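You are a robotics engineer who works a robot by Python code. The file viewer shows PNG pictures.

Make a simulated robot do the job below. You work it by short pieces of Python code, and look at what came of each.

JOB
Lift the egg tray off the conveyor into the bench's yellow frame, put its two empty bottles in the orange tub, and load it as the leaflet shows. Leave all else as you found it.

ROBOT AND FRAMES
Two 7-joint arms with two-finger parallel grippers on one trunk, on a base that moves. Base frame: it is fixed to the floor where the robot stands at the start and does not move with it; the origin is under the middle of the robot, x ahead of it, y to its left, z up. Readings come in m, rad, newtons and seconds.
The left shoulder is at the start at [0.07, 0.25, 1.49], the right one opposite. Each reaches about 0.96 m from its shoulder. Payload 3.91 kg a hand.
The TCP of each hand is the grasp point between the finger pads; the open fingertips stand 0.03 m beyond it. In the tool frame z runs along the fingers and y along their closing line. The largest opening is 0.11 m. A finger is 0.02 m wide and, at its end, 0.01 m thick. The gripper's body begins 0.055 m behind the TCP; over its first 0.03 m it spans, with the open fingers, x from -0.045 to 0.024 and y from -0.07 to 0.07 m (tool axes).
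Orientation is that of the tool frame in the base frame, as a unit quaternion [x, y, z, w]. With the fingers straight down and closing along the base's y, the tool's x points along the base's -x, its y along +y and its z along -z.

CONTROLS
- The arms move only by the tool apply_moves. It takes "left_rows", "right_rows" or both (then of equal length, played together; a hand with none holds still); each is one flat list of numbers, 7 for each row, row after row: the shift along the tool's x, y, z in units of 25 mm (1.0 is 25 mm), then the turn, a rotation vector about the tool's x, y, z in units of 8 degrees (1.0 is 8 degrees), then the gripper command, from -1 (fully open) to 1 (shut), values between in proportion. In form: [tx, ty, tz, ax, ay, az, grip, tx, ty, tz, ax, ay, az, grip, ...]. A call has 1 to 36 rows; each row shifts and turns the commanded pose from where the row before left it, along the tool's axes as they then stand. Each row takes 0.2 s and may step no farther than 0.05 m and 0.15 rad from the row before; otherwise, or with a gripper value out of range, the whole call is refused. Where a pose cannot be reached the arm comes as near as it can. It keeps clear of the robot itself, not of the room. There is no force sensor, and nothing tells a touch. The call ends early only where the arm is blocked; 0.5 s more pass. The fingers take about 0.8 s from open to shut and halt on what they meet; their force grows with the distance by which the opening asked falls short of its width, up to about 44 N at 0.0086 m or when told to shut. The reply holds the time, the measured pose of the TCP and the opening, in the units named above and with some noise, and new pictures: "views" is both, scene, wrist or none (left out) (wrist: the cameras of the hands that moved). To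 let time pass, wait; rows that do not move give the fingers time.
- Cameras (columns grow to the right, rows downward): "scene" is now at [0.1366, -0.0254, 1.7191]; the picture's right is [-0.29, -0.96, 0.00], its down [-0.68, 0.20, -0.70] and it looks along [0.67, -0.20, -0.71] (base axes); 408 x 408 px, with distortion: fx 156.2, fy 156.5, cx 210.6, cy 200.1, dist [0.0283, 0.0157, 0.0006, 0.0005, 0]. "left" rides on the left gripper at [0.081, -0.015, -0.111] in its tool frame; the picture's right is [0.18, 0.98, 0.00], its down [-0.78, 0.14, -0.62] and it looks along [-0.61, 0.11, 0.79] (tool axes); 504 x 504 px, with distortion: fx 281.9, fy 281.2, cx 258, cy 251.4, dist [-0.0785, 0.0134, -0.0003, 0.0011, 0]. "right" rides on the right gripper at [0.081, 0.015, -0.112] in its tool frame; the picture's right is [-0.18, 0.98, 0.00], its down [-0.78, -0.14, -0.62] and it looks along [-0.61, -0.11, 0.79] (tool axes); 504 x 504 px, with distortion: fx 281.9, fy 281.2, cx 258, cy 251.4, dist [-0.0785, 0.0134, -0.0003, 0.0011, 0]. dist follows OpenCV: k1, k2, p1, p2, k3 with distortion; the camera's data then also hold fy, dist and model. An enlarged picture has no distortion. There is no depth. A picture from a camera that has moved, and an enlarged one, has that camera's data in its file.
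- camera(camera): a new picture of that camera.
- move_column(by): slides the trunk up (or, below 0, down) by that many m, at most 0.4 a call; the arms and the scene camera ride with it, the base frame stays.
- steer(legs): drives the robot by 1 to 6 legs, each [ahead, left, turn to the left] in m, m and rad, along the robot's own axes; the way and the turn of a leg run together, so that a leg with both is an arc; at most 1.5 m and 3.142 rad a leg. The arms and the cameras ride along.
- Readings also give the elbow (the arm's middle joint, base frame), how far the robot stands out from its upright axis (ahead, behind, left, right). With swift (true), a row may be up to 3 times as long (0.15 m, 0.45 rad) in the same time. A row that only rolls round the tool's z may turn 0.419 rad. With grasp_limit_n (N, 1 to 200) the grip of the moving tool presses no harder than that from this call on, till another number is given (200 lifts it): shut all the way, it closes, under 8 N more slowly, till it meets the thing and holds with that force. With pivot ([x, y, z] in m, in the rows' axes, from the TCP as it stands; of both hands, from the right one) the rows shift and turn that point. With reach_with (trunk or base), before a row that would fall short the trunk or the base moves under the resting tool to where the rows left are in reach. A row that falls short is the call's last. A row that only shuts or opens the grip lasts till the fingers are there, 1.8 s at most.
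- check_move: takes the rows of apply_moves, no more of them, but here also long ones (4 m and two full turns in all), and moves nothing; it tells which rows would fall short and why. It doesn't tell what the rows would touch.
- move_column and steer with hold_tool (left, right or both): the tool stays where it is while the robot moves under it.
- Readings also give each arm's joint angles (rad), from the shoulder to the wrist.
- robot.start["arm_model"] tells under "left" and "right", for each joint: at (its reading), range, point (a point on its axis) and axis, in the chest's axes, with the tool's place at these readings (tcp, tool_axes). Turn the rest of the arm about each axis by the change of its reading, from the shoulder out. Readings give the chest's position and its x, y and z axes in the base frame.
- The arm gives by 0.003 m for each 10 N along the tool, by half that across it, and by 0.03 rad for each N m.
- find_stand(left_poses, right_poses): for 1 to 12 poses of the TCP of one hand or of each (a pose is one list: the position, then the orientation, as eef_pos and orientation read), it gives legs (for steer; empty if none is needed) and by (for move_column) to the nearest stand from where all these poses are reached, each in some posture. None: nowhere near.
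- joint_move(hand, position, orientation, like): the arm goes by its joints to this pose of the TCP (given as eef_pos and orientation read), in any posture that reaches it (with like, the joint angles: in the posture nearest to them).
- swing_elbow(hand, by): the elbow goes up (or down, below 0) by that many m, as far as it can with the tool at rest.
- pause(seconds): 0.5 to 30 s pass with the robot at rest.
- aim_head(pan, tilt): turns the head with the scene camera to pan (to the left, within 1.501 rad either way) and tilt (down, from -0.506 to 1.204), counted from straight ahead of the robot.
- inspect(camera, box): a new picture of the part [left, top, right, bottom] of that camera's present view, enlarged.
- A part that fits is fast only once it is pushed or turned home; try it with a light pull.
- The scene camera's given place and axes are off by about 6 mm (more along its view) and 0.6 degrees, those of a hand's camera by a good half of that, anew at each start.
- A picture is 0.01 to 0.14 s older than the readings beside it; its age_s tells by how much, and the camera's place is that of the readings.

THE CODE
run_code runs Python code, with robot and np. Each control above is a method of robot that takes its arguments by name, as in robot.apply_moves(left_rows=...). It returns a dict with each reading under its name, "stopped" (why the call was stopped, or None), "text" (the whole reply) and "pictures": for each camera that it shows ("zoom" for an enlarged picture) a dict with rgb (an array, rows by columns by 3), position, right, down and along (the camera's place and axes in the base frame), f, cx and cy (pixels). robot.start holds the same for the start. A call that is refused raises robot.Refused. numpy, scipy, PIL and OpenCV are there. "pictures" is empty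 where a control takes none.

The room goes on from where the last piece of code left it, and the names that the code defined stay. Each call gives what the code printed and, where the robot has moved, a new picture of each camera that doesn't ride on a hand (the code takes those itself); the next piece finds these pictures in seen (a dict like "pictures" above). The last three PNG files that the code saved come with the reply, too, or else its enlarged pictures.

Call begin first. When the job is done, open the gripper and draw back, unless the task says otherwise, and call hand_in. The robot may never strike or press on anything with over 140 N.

Request:
begin()

```text
The code runs in /workdir/runs/start0.
t: 0.0
left_eef_pos: [0.4772, 0.1511, 0.9899]
left_orientation: [0.0, 1.0, 0.0, -0.001]
left_opening: 0.1101
left_joint angles: [0.323, 0.415, -0.738, 1.773, 0.524, -1.721, 0.764]
left_elbow: [0.2003, 0.4004, 1.1412]
right_eef_pos: [0.4345, -0.2487, 1.0665]
right_orientation: [-0.001, 1.0, 0.0, -0.001]
right_opening: 0.1103
right_joint angles: [0.435, 0.836, -0.866, 2.066, 0.86, -1.648, 0.934]
right_elbow: [0.1967, -0.5354, 1.242]
trunk travel left (down, up): [-0.925, 0.015]
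robot x, y, heading: [-0.0012, -0.001, -0.003]
stands out: [0.533, 0.29, 0.481, 0.621]
chest position: [0.0043, -0.0011, 1.4909]
chest axes: [[1.0, 0.0, -0.0028], [0.0, 1.0, 0.0006], [0.0028, -0.0006, 1.0]]
head pan, tilt: [-0.29, 0.789]
at 0 s; pictures: scene
```

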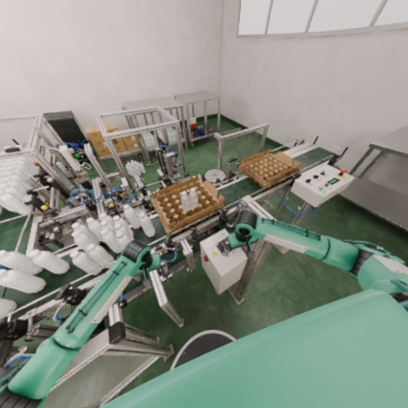

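```python
import numpy as np, cv2
from PIL import Image
print(robot.start.keys())
print(robot.start['text'])
print(robot.start['arm_model'])
r=robot.inspect(camera='scene',box=[130,130,320,280])
Image.fromarray(r['pictures']['zoom']['rgb']).save('z0.png')
print({k:v for k,v in r['pictures']['zoom'].items() if k!='rgb'}, r['pictures']['zoom']['rgb'].shape)
```

```text
dict_keys(['stopped', 'text', 't', 'left_eef_pos', 'left_orientation', 'left_opening', 'left_joint angles', 'left_elbow', 'right_eef_pos', 'right_orientation', 'right_opening', 'right_joint angles', 'right_elbow', 'trunk travel left (down, up)', 'robot x, y, heading', 'stands out', 'chest position', 'chest axes', 'head pan, tilt', 'pictures', 'arm_model'])
t: 0.0
left_eef_pos: [0.4772, 0.1511, 0.9899]
left_orientation: [0.0, 1.0, 0.0, -0.001]
left_opening: 0.1101
left_joint angles: [0.323, 0.415, -0.738, 1.773, 0.524, -1.721, 0.764]
left_elbow: [0.2003, 0.4004, 1.1412]
right_eef_pos: [0.4345, -0.2487, 1.0665]
right_orientation: [-0.001, 1.0, 0.0, -0.001]
right_opening: 0.1103
right_joint angles: [0.435, 0.836, -0.866, 2.066, 0.86, -1.648, 0.934]
right_elbow: [0.1967, -0.5354, 1.242]
trunk travel left (down, up): [-0.925, 0.015]
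robot x, y, heading: [-0.0012, -0.001, -0.003]
stands out: [0.533, 0.29, 0.481, 0.621]
chest position: [0.0043, -0.0011, 1.4909]
chest axes: [[1.0, 0.0, -0.0028], [0.0, 1.0, 0.0006], [0.0028, -0.0006, 1.0]]
head pan, tilt: [-0.29, 0.789]
{'left': {'at': [0.32236, 0.41486, -0.73897, 1.77291, 0.5243, -1.72142, 0.76515], 'range': [[-1.15192, 2.96706], [-0.40143, 2.56563], [-2.56563, 2.56563], [0.03491, 2.51327], [-2.86234, 2.86234], [-2.00713, 2.00713], [-3.00197, 3.00197]], 'point': [[0.0658, 0.1752, 0.0004], [0.0658, 0.2508, 0.0004], [0.1009, 0.2991, -0.1037], [0.1985, 0.3995, -0.347], [0.2917, 0.3239, -0.3459], [0.4709, 0.1516, -0.3072], [0.4712, 0.1516, -0.3622]], 'axis': [[0.0, -1.0, 0.0006], [0.9476, 0.0002, 0.3194], [-0.2923, -0.4026, 0.8675], [-0.5431, -0.6767, -0.4971], [-0.7124, 0.6847, -0.1537], [-0.6926, -0.7213, -0.0028], [-0.0046, 0.0005, 1.0]], 'slides': [False, False, False, False, False, False, False], 'tcp': [0.4718, 0.1515, -0.4972], 'tool_axes': [[-1.0, -0.0001, -0.0046], [-0.0001, 1.0, -0.0005], [0.0046, -0.0005, -1.0]]}, 'right': {'at': [0.43529, 0.83689, -0.86656, 2.06595, 0.86132, -1.64707, 0.93445], 'range': [[-1.15192, 2.96706], [-0.40143, 2.56563], [-2.56563, 2.56563], [0.03491, 2.51327], [-2.86234, 2.86234], [-2.00713, 2.00713], [-3.00197, 3.00197]], 'point': [[0.0658, -0.1736, 0.0006], [0.0658, -0.2492, 0.0007], [0.0999, -0.3383, -0.0721], [0.196, -0.5361, -0.2466], [0.2789, -0.4494, -0.2502], [0.4279, -0.2476, -0.2304], [0.4281, -0.2476, -0.2854]], 'axis': [[0.0, -1.0, 0.0006], [-0.9056, -0.0002, -0.4242], [0.2841, -0.7429, -0.6061], [0.4862, -0.4332, 0.7589], [0.5921, 0.802, 0.0786], [0.8043, -0.5941, 0.0039], [0.0046, -0.0004, -1.0]], 'slides': [False, False, False, False, False, False, False], 'tcp': [0.4287, -0.2477, -0.4204], 'tool_axes':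 [[-1.0, -0.0001, -0.0046], [-0.0001, 1.0, -0.0004], [0.0046, -0.0004, -1.0]]}}
{'position': array([ 0.1366, -0.0254,  1.7191]), 'right': array([-2.858e-01, -9.583e-01,  3.000e-04]), 'down': array([-0.6814,  0.203 , -0.7032]), 'along': array([ 0.6738, -0.2012, -0.711 ]), 'f': 340.1, 'cx': 174.0, 'cy': 193.7, 'age_s': 0.038} (408, 408, 3)
at 0 s; pictures: z0.png
```

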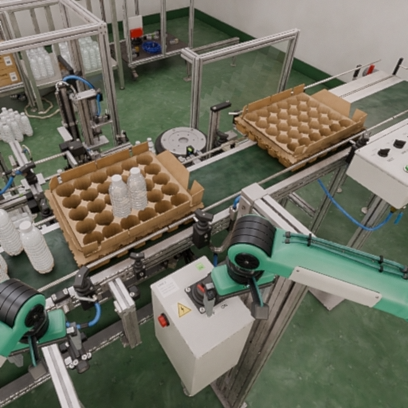

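```python
ims=[]
PIC={}
for pan,tilt in [(1.5,0.5),(0.6,0.5),(-1.5,0.5)]:
    r=robot.aim_head(pan=pan,tilt=tilt)
    PIC[(pan,tilt)]=r['pictures']['scene']
    ims.append(r['pictures']['scene']['rgb'])
for i,im in enumerate(ims):
    Image.fromarray(im).resize((816,816),Image.LANCZOS).save(f'h{i}.png')
print({k:v for k,v in r['pictures']['scene'].items() if k!='rgb'})
```

```text
{'position': array([ 0.0619, -0.0969,  1.7456]), 'right': array([-0.9973, -0.073 ,  0.0028]), 'down': array([-0.0375,  0.4788, -0.8771]), 'along': array([ 0.0627, -0.8749, -0.4803]), 'f': 156.2, 'cx': 210.6, 'cy': 200.1, 'fy': 156.5, 'dist': array([0.0283, 0.0157, 0.0006, 0.0005, 0.    ]), 'model': 'radial', 'age_s': 0.016}
at 6 s; pictures: scene, h0.png, h1.png, h2.png
```

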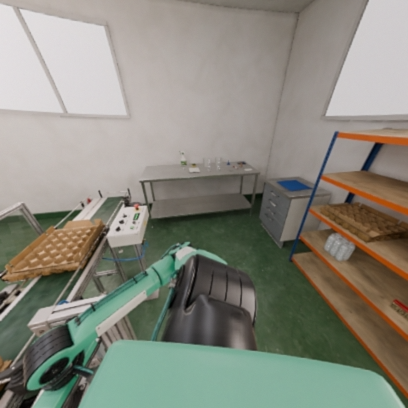

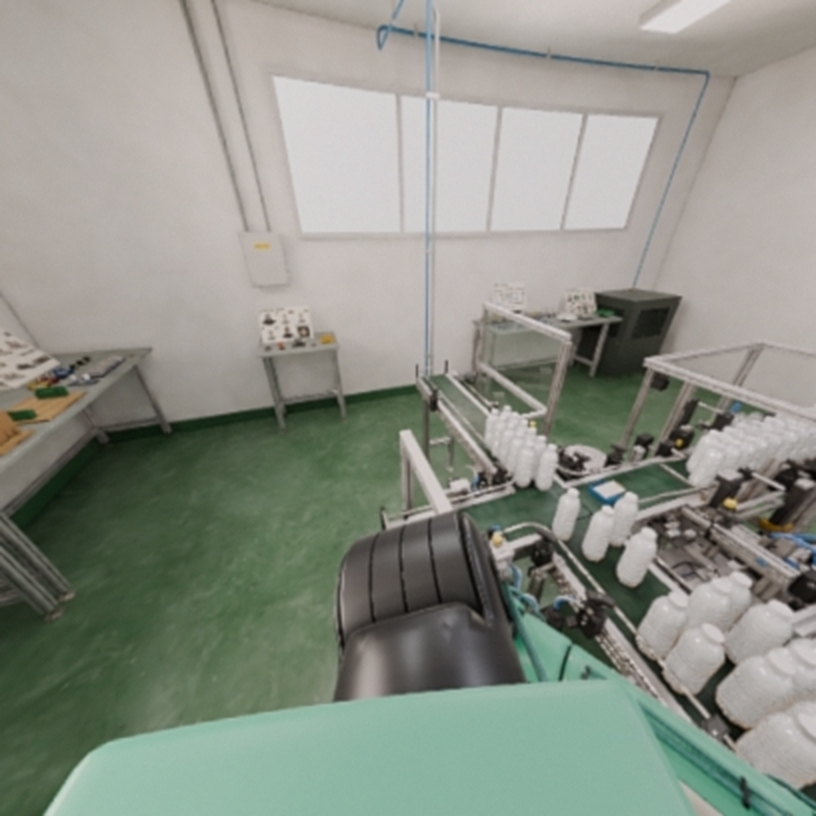

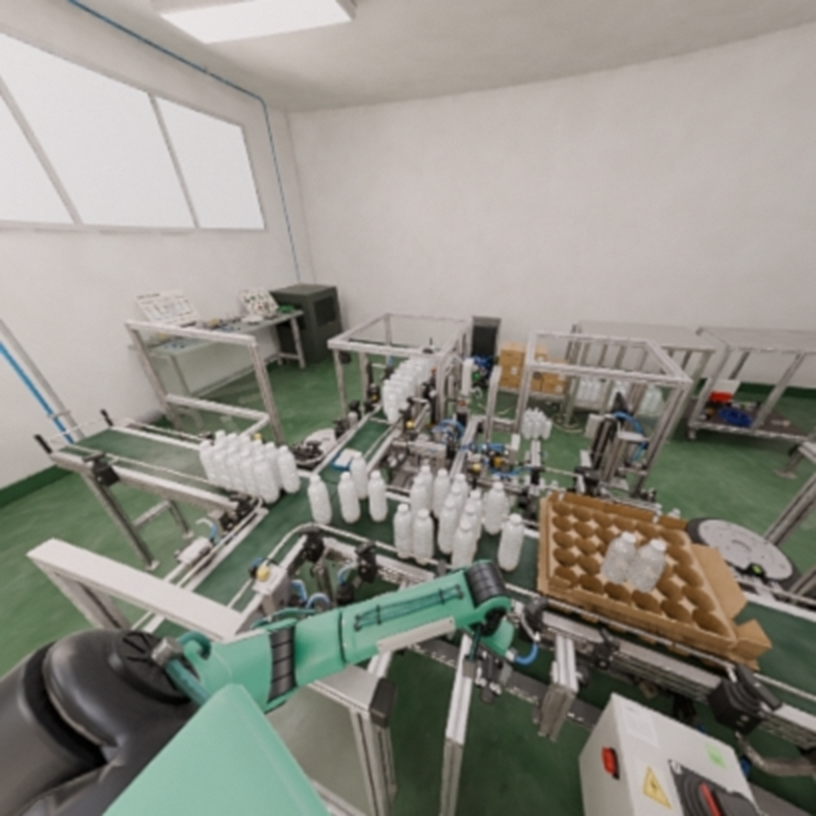

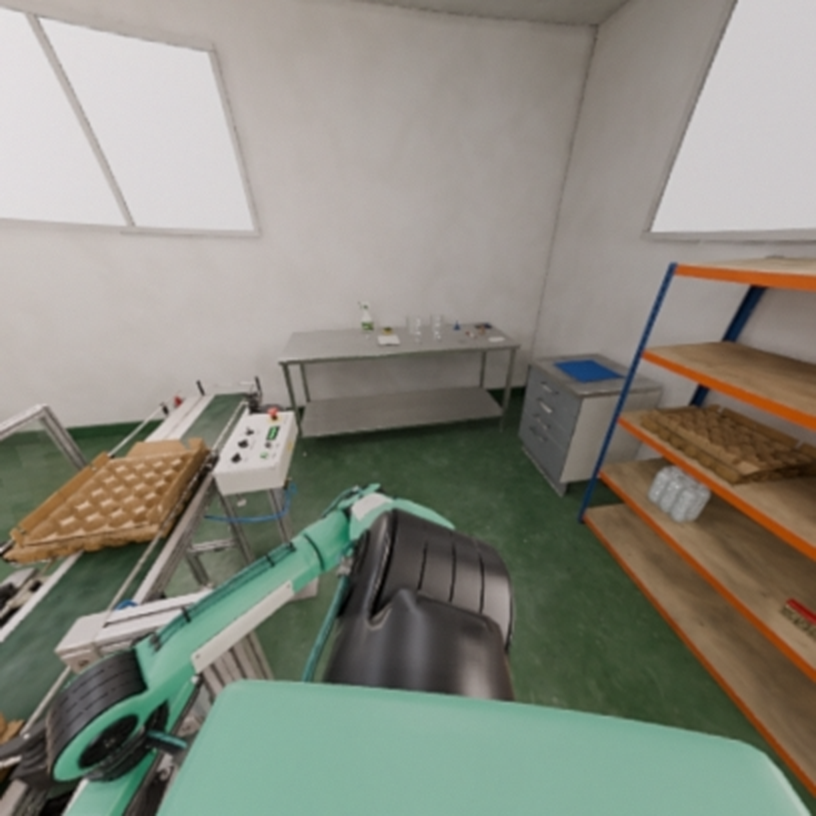

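```python
def zoom(box,name,cam='scene',size=816):
    r=robot.inspect(camera=cam,box=[int(b) for b in box])
    p=r['pictures']['zoom']
    im=Image.fromarray(p['rgb'])
    s=size/max(im.size)
    im.resize((int(im.size[0]*s),int(im.size[1]*s)),Image.LANCZOS).save(name)
    return p
r=robot.aim_head(pan=1.5,tilt=0.5)
zoom([0,130,110,240],'a.png')
zoom([110,135,190,215],'b.png')
zoom([230,120,330,220],'c.png')
```

```text
at 9 s; pictures: scene, a.png, b.png, c.png
```

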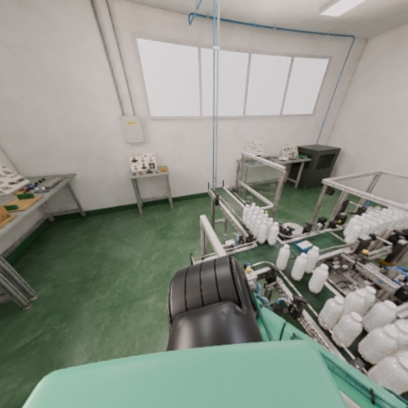

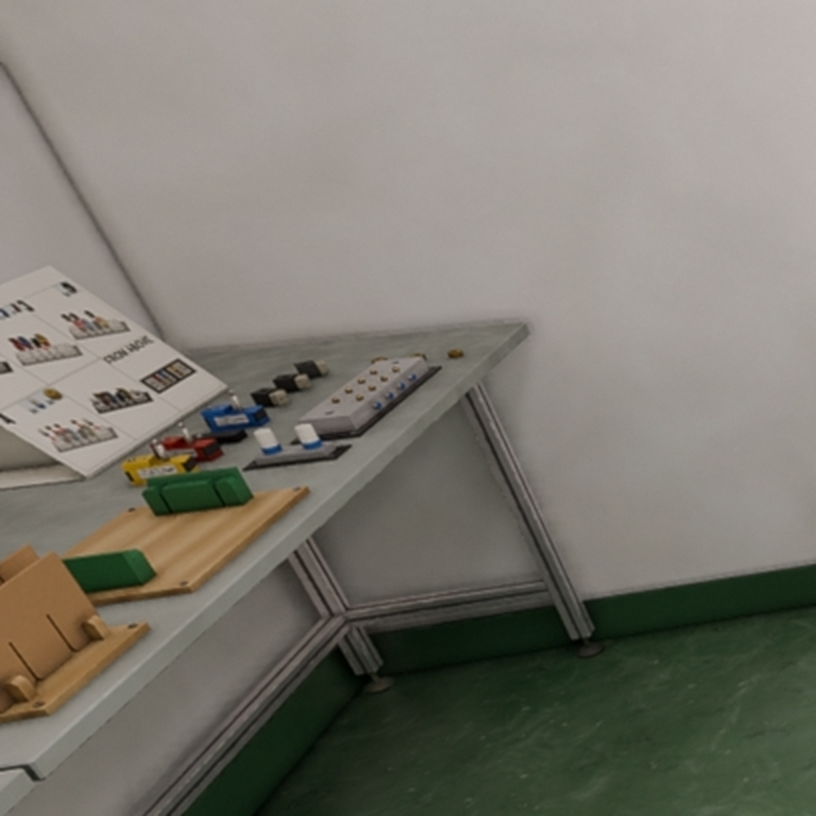

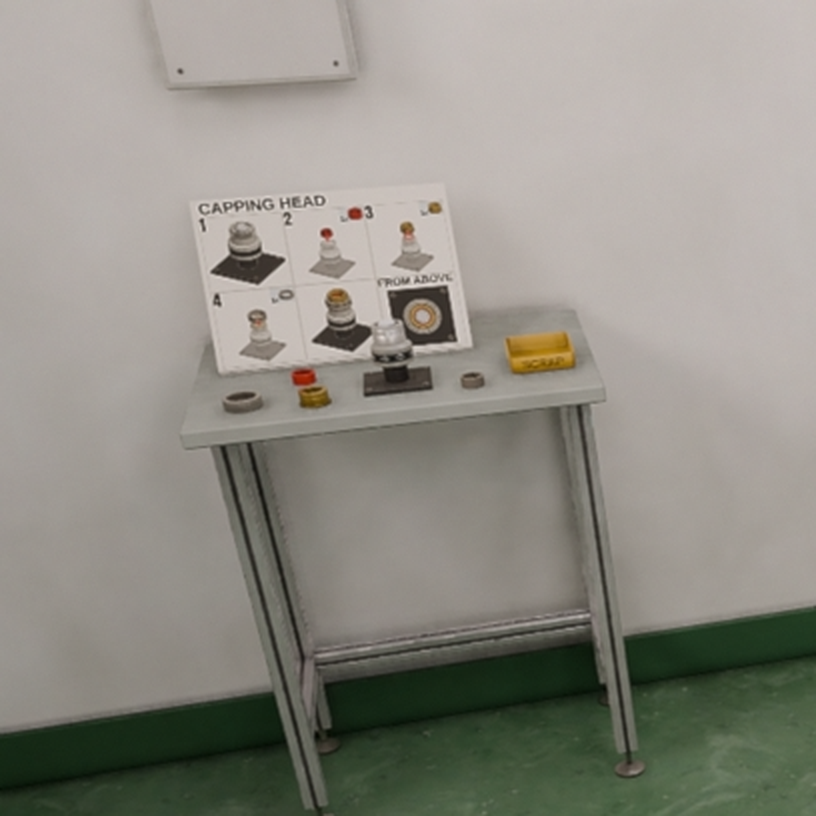

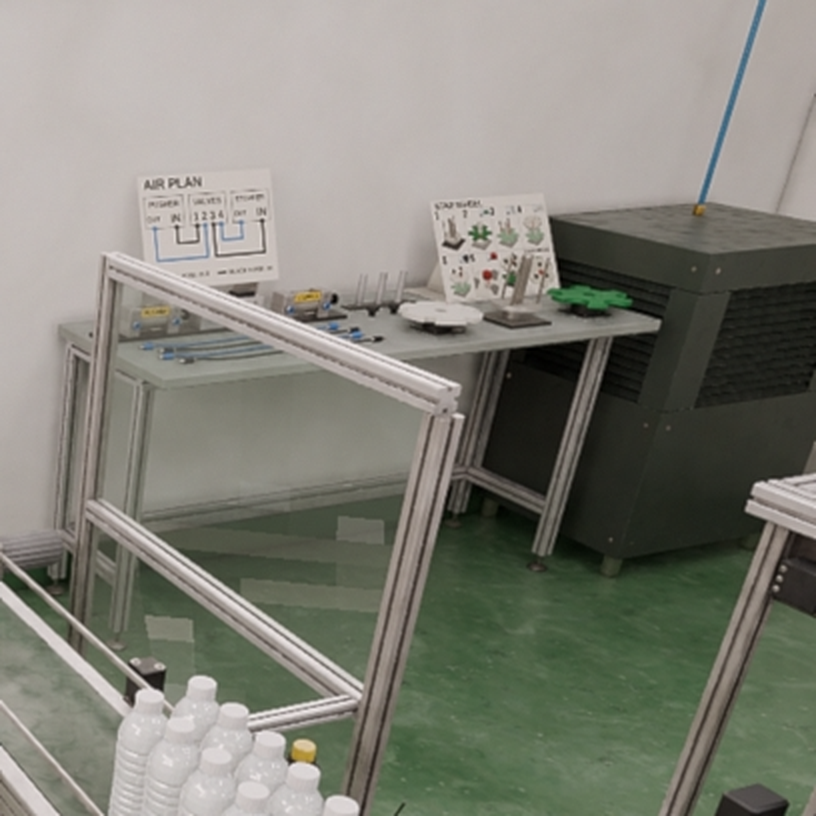

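```python
from scipy.spatial.transform import Rotation as R
np.set_printoptions(precision=4,suppress=True)
def ray(p,u,v):
    K=np.array([[p['f'],0,p['cx']],[0,p.get('fy',p['f']),p['cy']],[0,0,1.]])
    if 'dist' in p and p['dist'] is not None:
        x,y=cv2.undistortPointsIter(np.array([[[u,v]]],float),K,np.array(p['dist'],float),None,None,(3,100,1e-10))[0,0]
    else:
        x,y=(u-p['cx'])/p['f'],(v-p['cy'])/p.get('fy',p['f'])
    d=x*np.array(p['right'])+y*np.array(p['down'])+np.array(p['along'])
    return np.array(p['position']),d/np.linalg.norm(d)
def onz(p,u,v,z):
    o,d=ray(p,u,v); return o+d*(z-o[2])/d[2]
def proj(p,X):
    X=np.atleast_2d(X)-np.array(p['position'])
    C=np.stack([X@np.array(p['right']),X@np.array(p['down']),X@np.array(p['along'])],1)
    K=np.array([[p['f'],0,p['cx']],[0,p.get('fy',p['f']),p['cy']],[0,0,1.]])
    d=np.array(p['dist'],float) if p.get('dist') is not None else np.zeros(5)
    return cv2.projectPoints(C,np.zeros(3),np.zeros(3),K,d)[0][:,0]
def tri(obs):
    A=np.zeros((3,3));b=np.zeros(3);rs=[]
    for p,u,v in obs:
        o,d=ray(p,u,v);M=np.eye(3)-np.outer(d,d);A+=M;b+=M@o;rs.append((o,M))
    X=np.linalg.solve(A,b)
    return X,[float(np.linalg.norm(M@(X-o)).round(4)) for o,M in rs]
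def save(p,name,s=2):
    im=Image.fromarray(p['rgb']); im.resize((int(im.size[0]*s),int(im.size[1]*s)),Image.LANCZOS).save(name)
r=robot.aim_head(pan=1.5,tilt=1.0); pL=r['pictures']['scene']; save(pL,'a.png')
r=robot.aim_head(pan=-1.5,tilt=1.0); pR=r['pictures']['scene']; save(pR,'b.png')
r=robot.aim_head(pan=0,tilt=1.0); pF=r['pictures']['scene']; save(pF,'c.png')
print(onz(PIC[(1.5,0.5)],25,305,0),onz(PIC[(1.5,0.5)],83,216,0))
print(onz(PIC[(-1.5,0.5)],291,260,0))
```

```text
[-1.748   1.2239  0.    ] [-2.2241  2.8352  0.    ]
[-0.9238 -1.6742  0.    ]
at 16 s; pictures: scene, a.png, b.png, c.png
```

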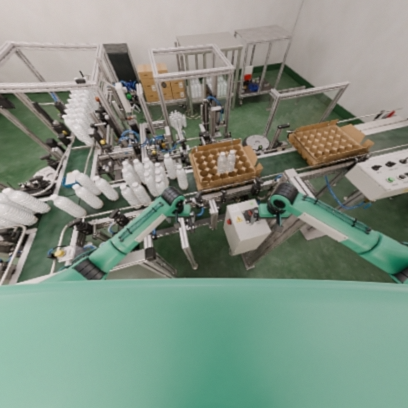

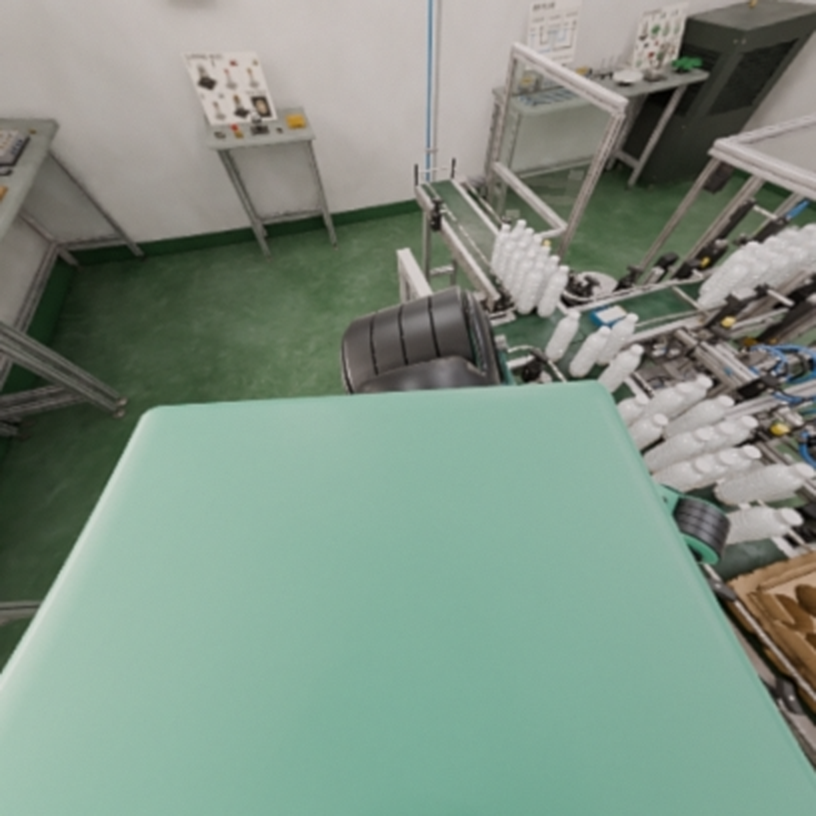

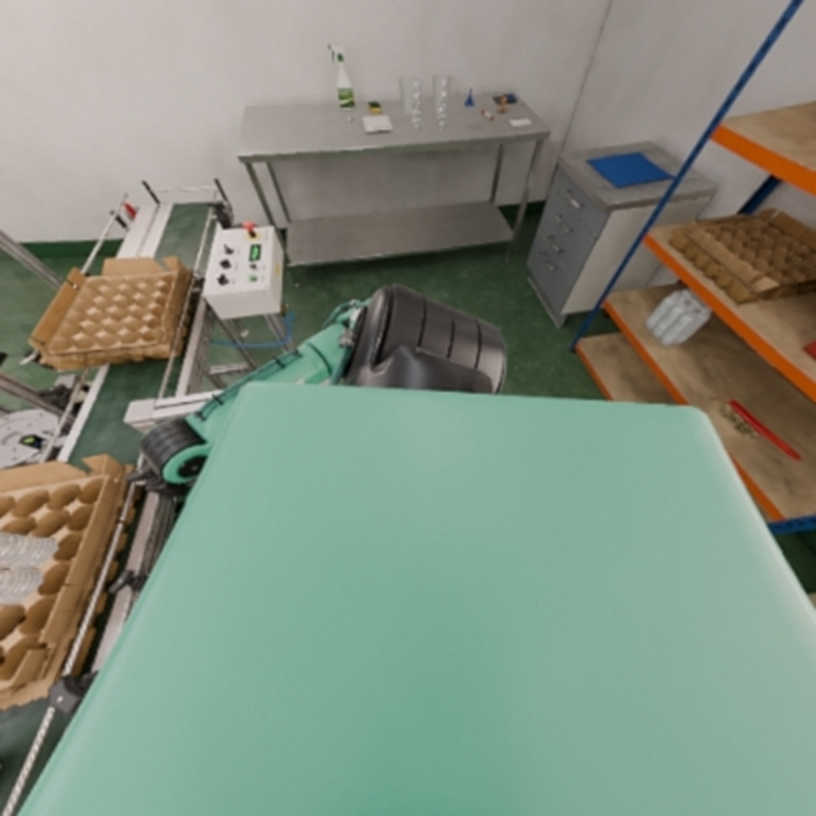

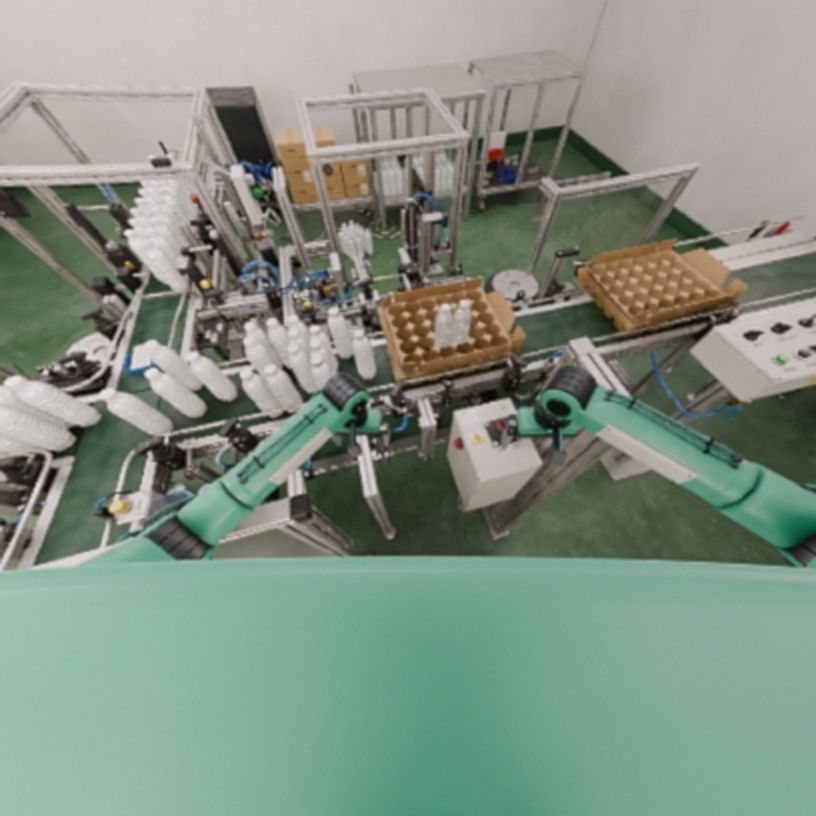

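```python
print(onz(pR,388,265,0),onz(pR,286,175,0), onz(pL,60,204,0))
S={}
def upd(r):
    for k,v in r.items():
        if k not in('pictures','text','stopped'): S[k]=v
    if r.get('stopped'): print('STOPPED:',r['stopped'])
    return r
upd(r)
def pose(h): return np.array(S[h+'_eef_pos']),R.from_quat(S[h+'_orientation'])
G={'left':-1.,'right':-1.}
def plan(p0,R0,p1,R1,g,n):
    rows=[];rv=(R0.inv()*R1).as_rotvec();Rc=R0
    for i in range(n):
        d=Rc.inv().apply((p1-p0)/n)
        rows+=list(d/0.025)+list(rv/n/np.radians(8))+[g]
        Rc=Rc*R.from_rotvec(rv/n)
    return [float(x) for x in rows]
def nsteps(p0,R0,p1,R1,step,astep):
    return max(1,int(np.ceil(max(np.linalg.norm(p1-p0)/step,(R0.inv()*R1).magnitude()/astep))))
def move(T,step=0.035,astep=0.12,views='none',check=False,**kw):
    # T: {hand:(pos or None, Rot or None)}
    A={}
    for h,(p1,R1) in T.items():
        p0,R0=pose(h)
        A[h]=(p0,R0,p0 if p1 is None else np.array(p1,float),R0 if R1 is None else R1)
    n=max(nsteps(*a,step,astep) for a in A.values())
    if check:
        n=min(n,36)
        return robot.check_move(**{h+'_rows':plan(*a,G[h],n) for h,a in A.items()})['text']
    rows={h:plan(*a,G[h],n) for h,a in A.items()}
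    for i in range(0,n,36):
        r=upd(robot.apply_moves(**{h+'_rows':v[i*7:(i+36)*7] for h,v in rows.items()},views=views,**kw))
        if r.get('stopped'): break
    for h,a in A.items():
        p,Rr=pose(h)
        e=np.linalg.norm(p-a[2]);ea=(Rr.inv()*a[3]).magnitude()
        if e>0.004 or ea>0.03: print('off',h,p-a[2],round(ea,3))
    return r
def grip(d,n=1,views='none',**kw):
    for h,g in d.items(): G[h]=float(g)
    r=upd(robot.apply_moves(**{h+'_rows':[0,0,0,0,0,0,G[h]]*n for h in d},views=views,**kw))
    print({h:S[h+'_opening'] for h in d})
    return r
def st():
    for k in ['t','left_eef_pos','left_orientation','left_opening','left_elbow','right_eef_pos','right_orientation','right_opening','right_elbow','robot x, y, heading','stands out','chest position']: print(k,S[k])
r=move({'left':([0.42,0.18,1.2],None),'right':([0.42,-0.18,1.2],None)})
st()
r=upd(robot.steer(legs=[[-0.35,0,0]]))
r=upd(robot.aim_head(pan=1.5,tilt=0.6)); save(r['pictures']['scene'],'a.png')
st()
```

```text
[-1.6476 -0.5404  0.    ] [-0.9142 -1.667  -0.    ] [-1.7293  1.243   0.    ]
t 18.0
left_eef_pos [0.4196, 0.1811, 1.2008]
left_orientation [0.0, 1.0, 0.0, -0.001]
left_opening 0.1101
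left_elbow [0.2865, 0.5074, 1.2712]
right_eef_pos [0.4206, -0.1786, 1.2003]
right_orientation [-0.001, 1.0, 0.0, -0.001]
right_opening 0.1103
right_elbow [0.2956, -0.5161, 1.298]
robot x, y, heading [-0.0012, -0.001, -0.003]
stands out [0.47, 0.29, 0.59, 0.598]
chest position [0.0046, 0.0002, 1.4908]
t 22.8
left_eef_pos [0.0655, 0.1797, 1.2017]
left_orientation [0.001, 1.0, 0.0, -0.001]
left_opening 0.1101
left_elbow [-0.0655, 0.5049, 1.2717]
right_eef_pos [0.0657, -0.1772, 1.1997]
right_orientation [0.0, 1.0, 0.0, -0.001]
right_opening 0.1103
right_elbow [-0.0557, -0.5158, 1.2956]
robot x, y, heading [-0.353, -0.0001, -0.004]
stands out [0.47, 0.29, 0.59, 0.598]
chest position [-0.3518, 0.0013, 1.4909]
at 23 s; pictures: scene, a.png
```

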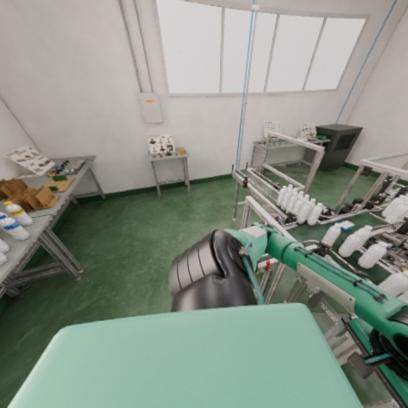

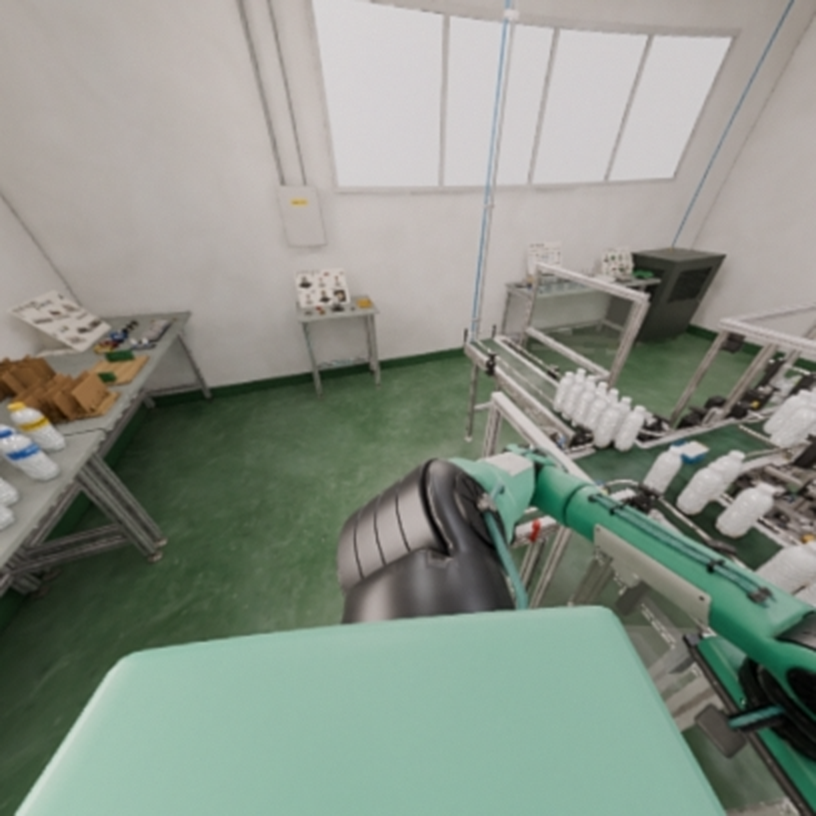

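```python
p=r['pictures']['scene']
print(tri([(PIC[(1.5,0.5)],405/2,433/2),(p,497/2,397/2)]))
print(onz(p,155/2,558/2,0))
r=upd(robot.steer(legs=[[-0.2,0,0],[0,0,1.57]]))
r=upd(robot.aim_head(pan=1.3,tilt=0.6)); save(r['pictures']['scene'],'a.png'); pB1=r['pictures']['scene']
st()
```

```text
(array([0.0684, 1.069 , 1.0699]), [0.0039, 0.0039])
[-1.702   1.1927  0.    ]
t 29.1
left_eef_pos [-0.7259, 0.4235, 1.2008]
left_orientation [-0.7, 0.715, 0.0, 0.0]
left_opening 0.1101
left_elbow [-1.0559, 0.3003, 1.2726]
right_eef_pos [-0.3667, 0.4162, 1.2004]
right_orientation [-0.699, 0.715, 0.0, -0.001]
right_opening 0.1103
right_elbow [-0.0297, 0.2858, 1.2947]
robot x, y, heading [-0.5524, -0.0019, 1.553]
stands out [0.47, 0.29, 0.59, 0.598]
chest position [-0.5535, 0.0045, 1.4894]
at 29 s; pictures: scene, a.png
```

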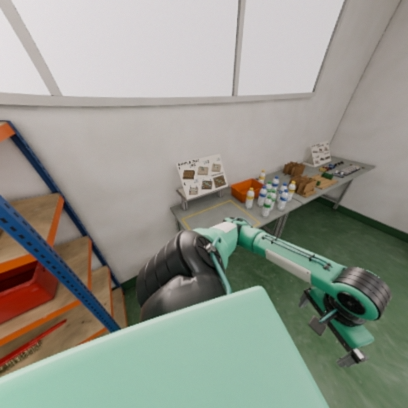

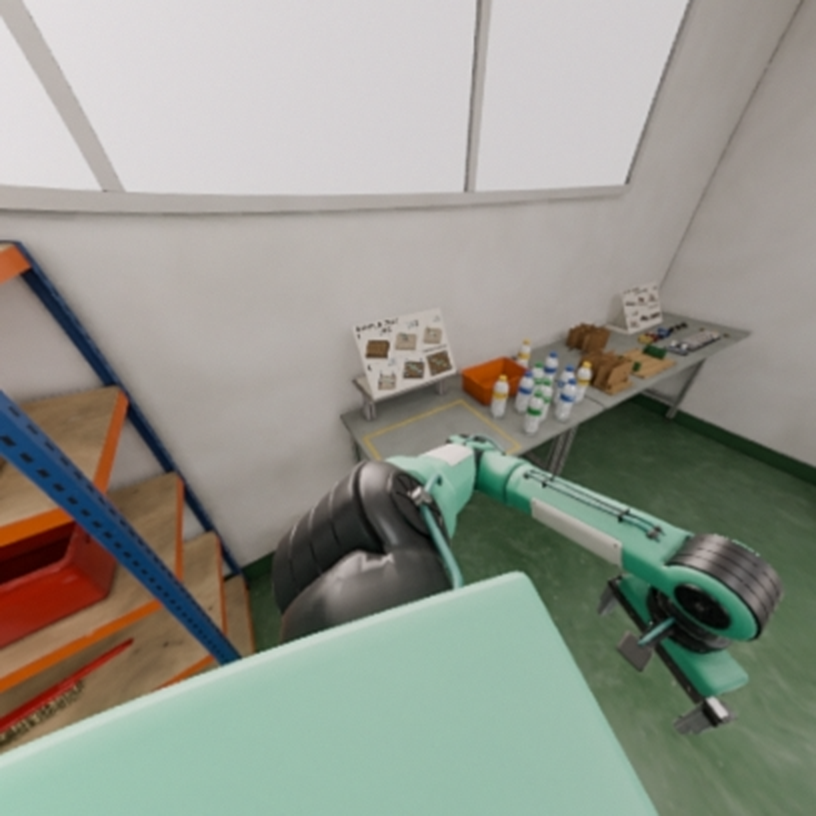

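```python
z1=zoom([168,145,236,213],'a.png')
z2=zoom([220,155,310,245],'b.png')
z3=zoom([160,140,310,290],'c.png')
print(onz(pB1,120,330,0),onz(pB1,120,285,0))
```

```text
[-1.3797 -0.53    0.    ] [-1.7971 -0.6049  0.    ]
at 29 s; pictures: a.png, b.png, c.png
```

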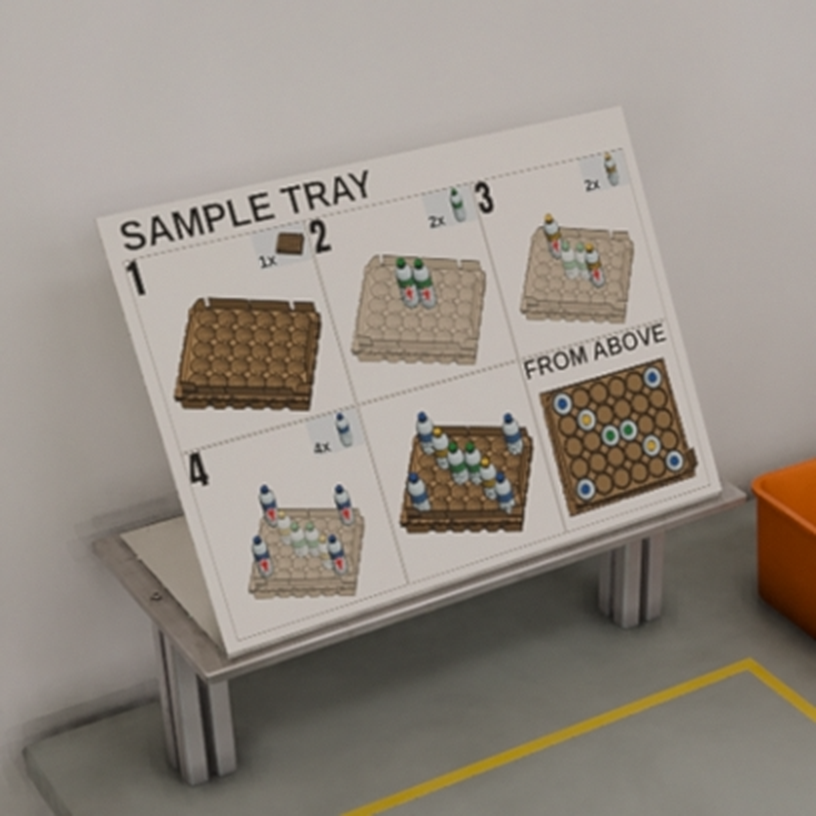

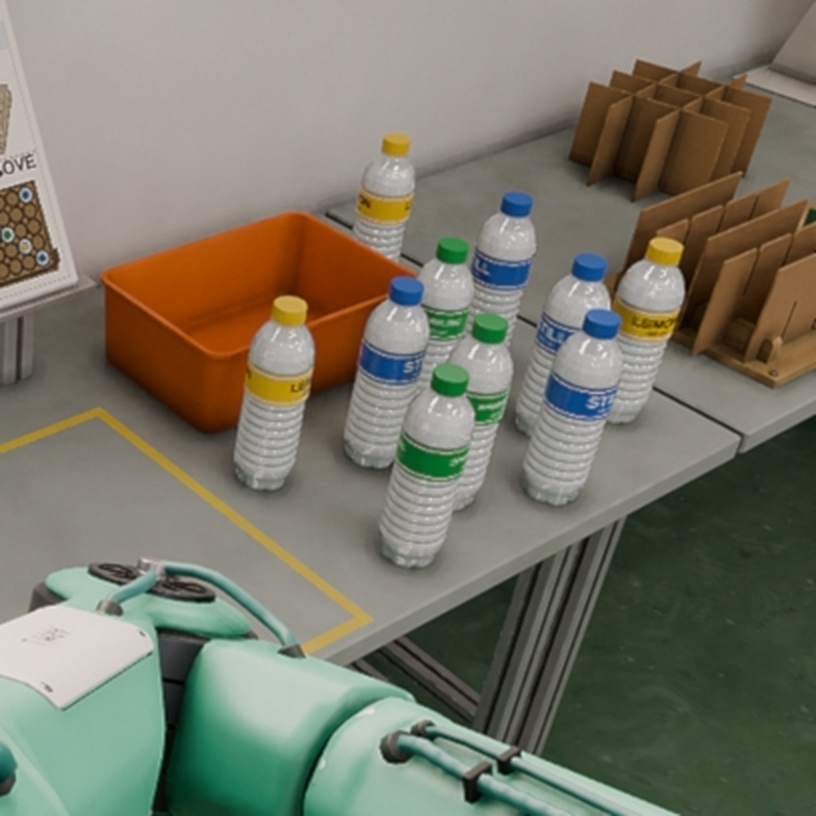

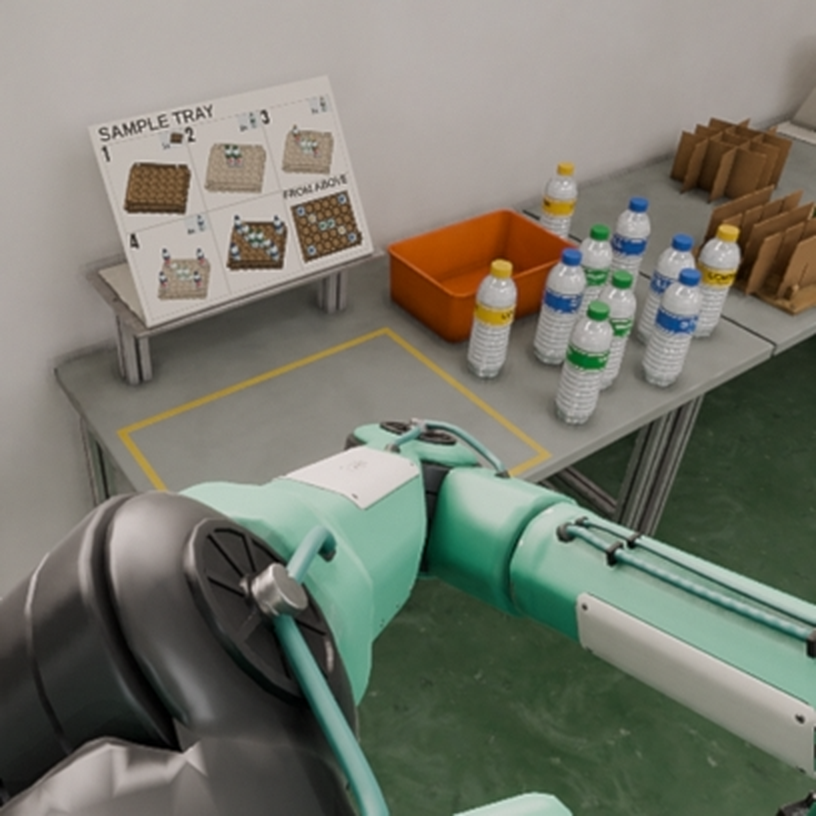

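```python
r=upd(robot.steer(legs=[[0.35,0.1,0],[0,0,1.4]]))
r=upd(robot.aim_head(pan=0,tilt=0.6)); save(r['pictures']['scene'],'a.png'); pB2=r['pictures']['scene']
z4=zoom([120,110,320,310],'c.png')
r=upd(robot.aim_head(pan=1.2,tilt=0.6)); save(r['pictures']['scene'],'b.png'); pB3=r['pictures']['scene']
st()
```

```text
t 38.9
left_eef_pos [-1.0966, 0.2608, 1.2008]
left_orientation [0.994, -0.109, 0.001, -0.001]
left_opening 0.1101
left_elbow [-1.0348, -0.0871, 1.2739]
right_eef_pos [-1.019, 0.6102, 1.1995]
right_orientation [0.994, -0.109, 0.001, 0.0]
right_opening 0.1103
right_elbow [-0.8254, 0.9135, 1.2967]
robot x, y, heading [-0.6484, 0.3481, 2.92]
stands out [0.47, 0.29, 0.59, 0.598]
chest position [-0.6507, 0.3474, 1.49]
at 39 s; pictures: scene, a.png, c.png, b.png
```

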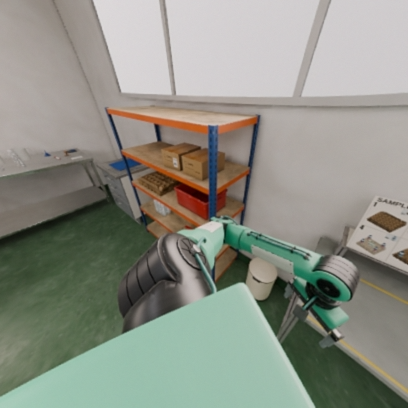

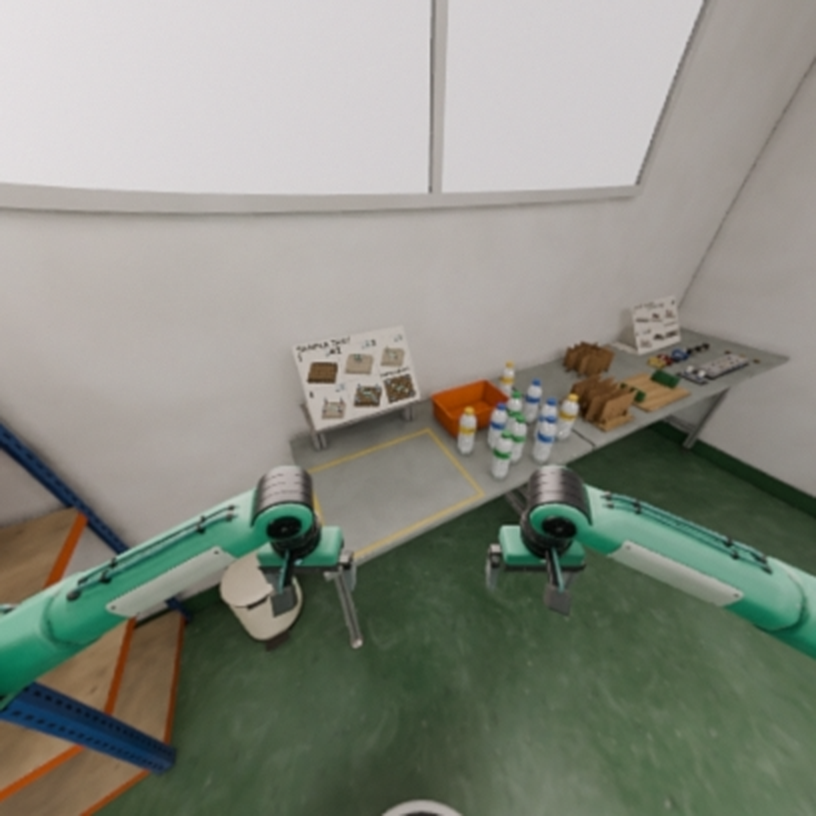

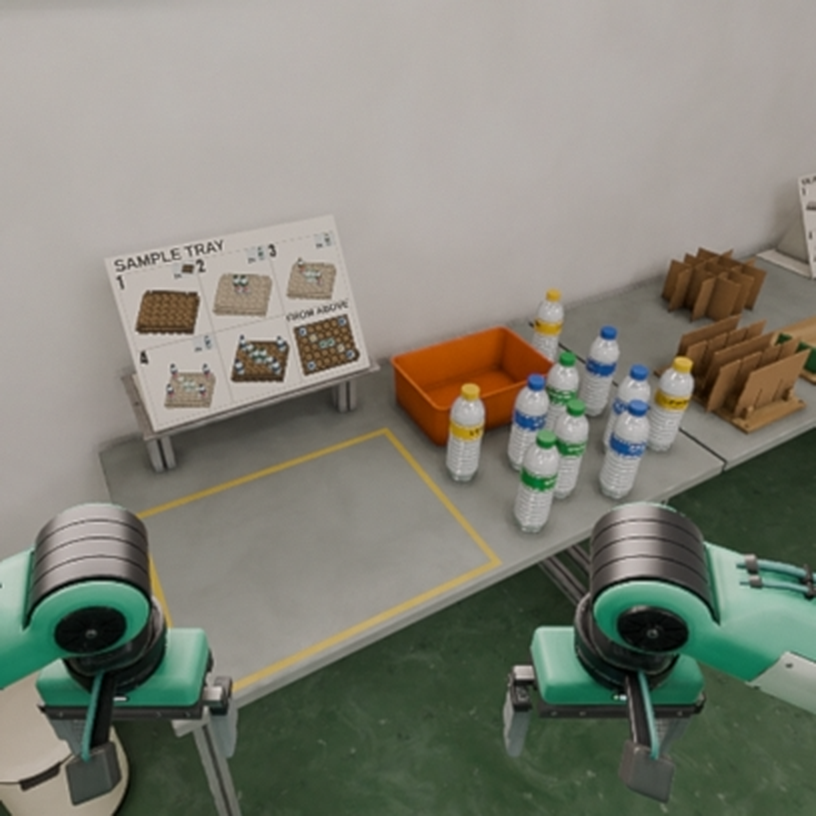

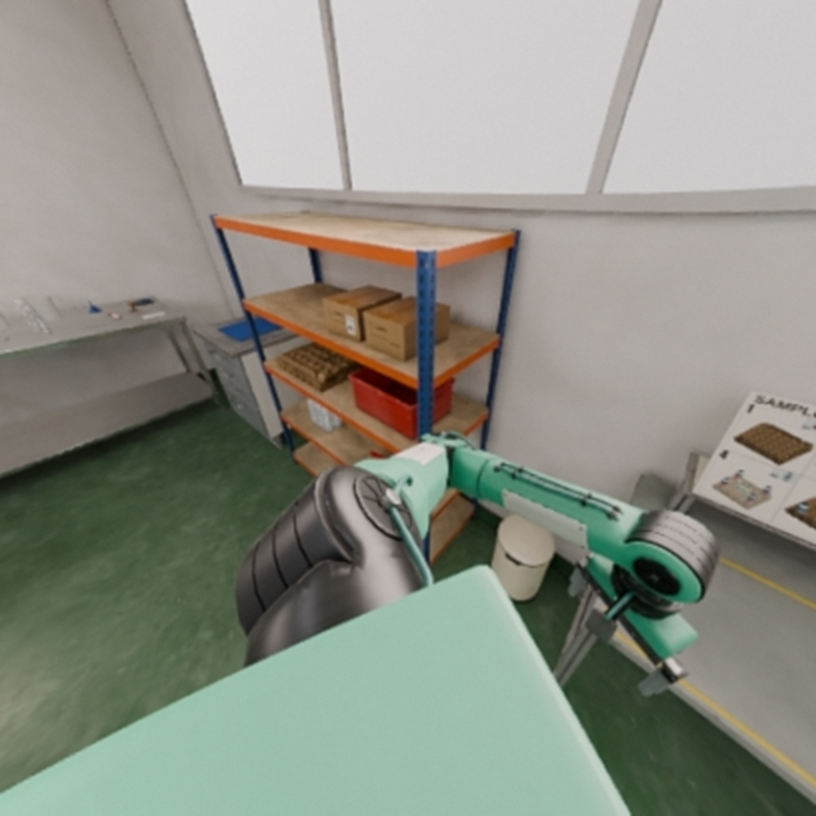

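```python
def T2(pa,a,pb,b): return tri([(pa,a[0]/2,a[1]/2),(pb,b[0]/2,b[1]/2)])
print('frame back right',T2(z3,(387,328),z4,(387,430)))
print('frame front right',T2(z3,(550,456),z4,(501,564)))
print('bench front right',T2(z3,(773,346),z4,(725,462)))
print('bench back left',T2(z3,(54,366),z4,(98,452)))
print('ycap',T2(z3,(502,265),z4,(470,388)))
print('gcap',T2(z3,(600,308),z4,(546,436)))
print('shelf post',onz(pB2,172/2,760/2,0), 'bench leg',onz(pB2,357/2,645/2,0),'bin',onz(pB2,270/2,640/2,0))
```

```text
frame back right (array([-1.8132,  0.638 ,  0.8549]), [0.0022, 0.0022])
frame front right (array([-1.438 ,  0.7447,  0.8485]), [0.0012, 0.0012])
bench front right (array([-1.5863,  1.2888,  0.8367]), [0.0008, 0.0008])
bench back left (array([-1.8691,  0.051 ,  0.8573]), [0.0017, 0.0017])
ycap (array([-1.6554,  0.7492,  1.058 ]), [0.0001, 0.0001])
gcap (array([-1.5059,  0.8247,  1.0572]), [0.0005, 0.0005])
shelf post [-1.2483 -0.4285  0.    ] bench leg [-1.407   0.2157  0.    ] bin [-1.5185 -0.1692  0.    ]
at 39 s; pictures: none, as the robot has not moved
```

```python
def base(): return np.array(S['robot x, y, heading'],float)
def wrap(a): return (a+np.pi)%(2*np.pi)-np.pi
def leg_to(x,y,b=None):
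    b=base() if b is None else b
    d=np.array([x,y])-b[:2];c,s=np.cos(b[2]),np.sin(b[2])
    return [float(c*d[0]+s*d[1]),float(-s*d[0]+c*d[1]),0.]
def goto(x,y,h=None,turn_first=False,**kw):
    b=base();legs=[]
    if h is not None and turn_first and abs(wrap(h-b[2]))>0.003:
        legs.append([0,0,float(wrap(h-b[2]))]);b[2]=h
    l=leg_to(x,y,b)
    if np.hypot(l[0],l[1])>0.003: legs.append(l)
    if h is not None and not turn_first and abs(wrap(h-b[2]))>0.003: legs.append([0,0,float(wrap(h-b[2]))])
    r=upd(robot.steer(legs=legs,**kw)); print('base',base())
    return r
r=goto(-0.80,0.75)
r=goto(-0.80,0.75,np.pi+0.275)
r=upd(robot.aim_head(pan=0,tilt=0.75)); save(r['pictures']['scene'],'a.png'); pB4=r['pictures']['scene']
z5=zoom([100,90,320,310],'b.png')
```

```text
base [-0.8067  0.7507  2.929 ]
base [-0.7991  0.7508 -2.869 ]
at 46 s; pictures: scene, a.png, b.png
```

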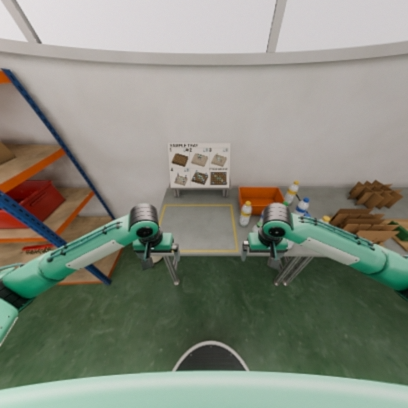

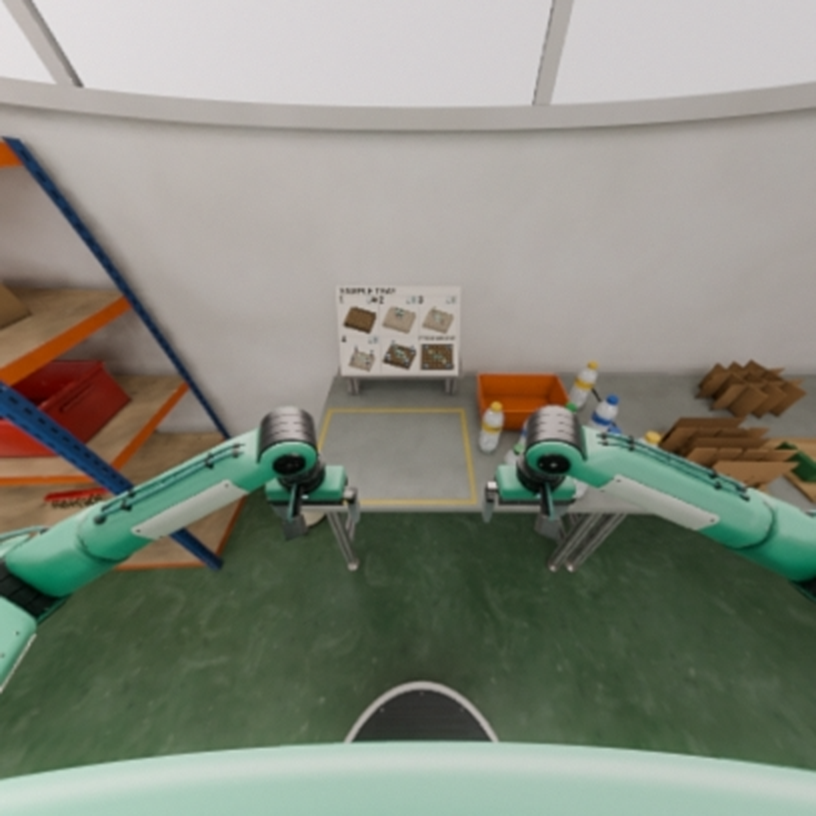

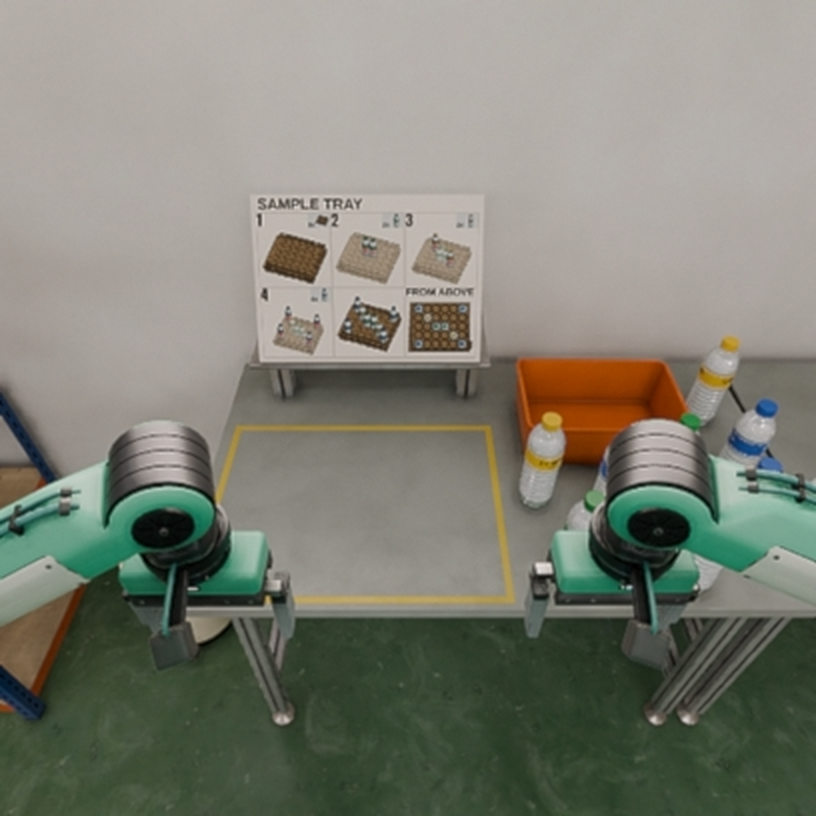

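```python
z6=zoom([166,136,234,204],'a.png')
z7=zoom([196,160,234,198],'b.png')
r=robot.camera(camera='right'); pW=r['pictures']['right']; save(pW,'c.png',1.6)
print({k:v for k,v in pW.items() if k!='rgb'})
for n,(u,v) in dict(bl=(235,426),br=(492,426),fr=(514,602),f=(300,603),edge=(400,611),edgebl=(244,363)).items(): print(n,onz(z5,u/2,v/2,0.85))
print(T2(z5,(492,426),z4,(387,430)),T2(z5,(514,602),z4,(501,564)))
```

```text
{'position': array([-1.17  ,  0.8185,  1.3119]), 'right': array([ 0.0911, -0.9959, -0.0005]), 'down': array([-0.7855, -0.0722,  0.6147]), 'along': array([-0.6122, -0.0556, -0.7888]), 'f': 281.9, 'cx': 258.0, 'cy': 251.4, 'fy': 281.2, 'dist': array([-0.0785,  0.0134, -0.0003,  0.0011,  0.    ]), 'model': 'radial', 'age_s': 0.035}
bl [-1.6795  0.1262  0.85  ]
br [-1.8232  0.6451  0.85  ]
fr [-1.4373  0.7469  0.85  ]
f [-1.3441  0.4172  0.85  ]
edge [-1.3737  0.5752  0.85  ]
edgebl [-1.8753  0.0467  0.85  ]
(array([-1.8369,  0.6444,  0.8341]), [0.0018, 0.0018]) (array([-1.4409,  0.7472,  0.8431]), [0.0003, 0.0003])
at 46 s; pictures: a.png, b.png, c.png
```

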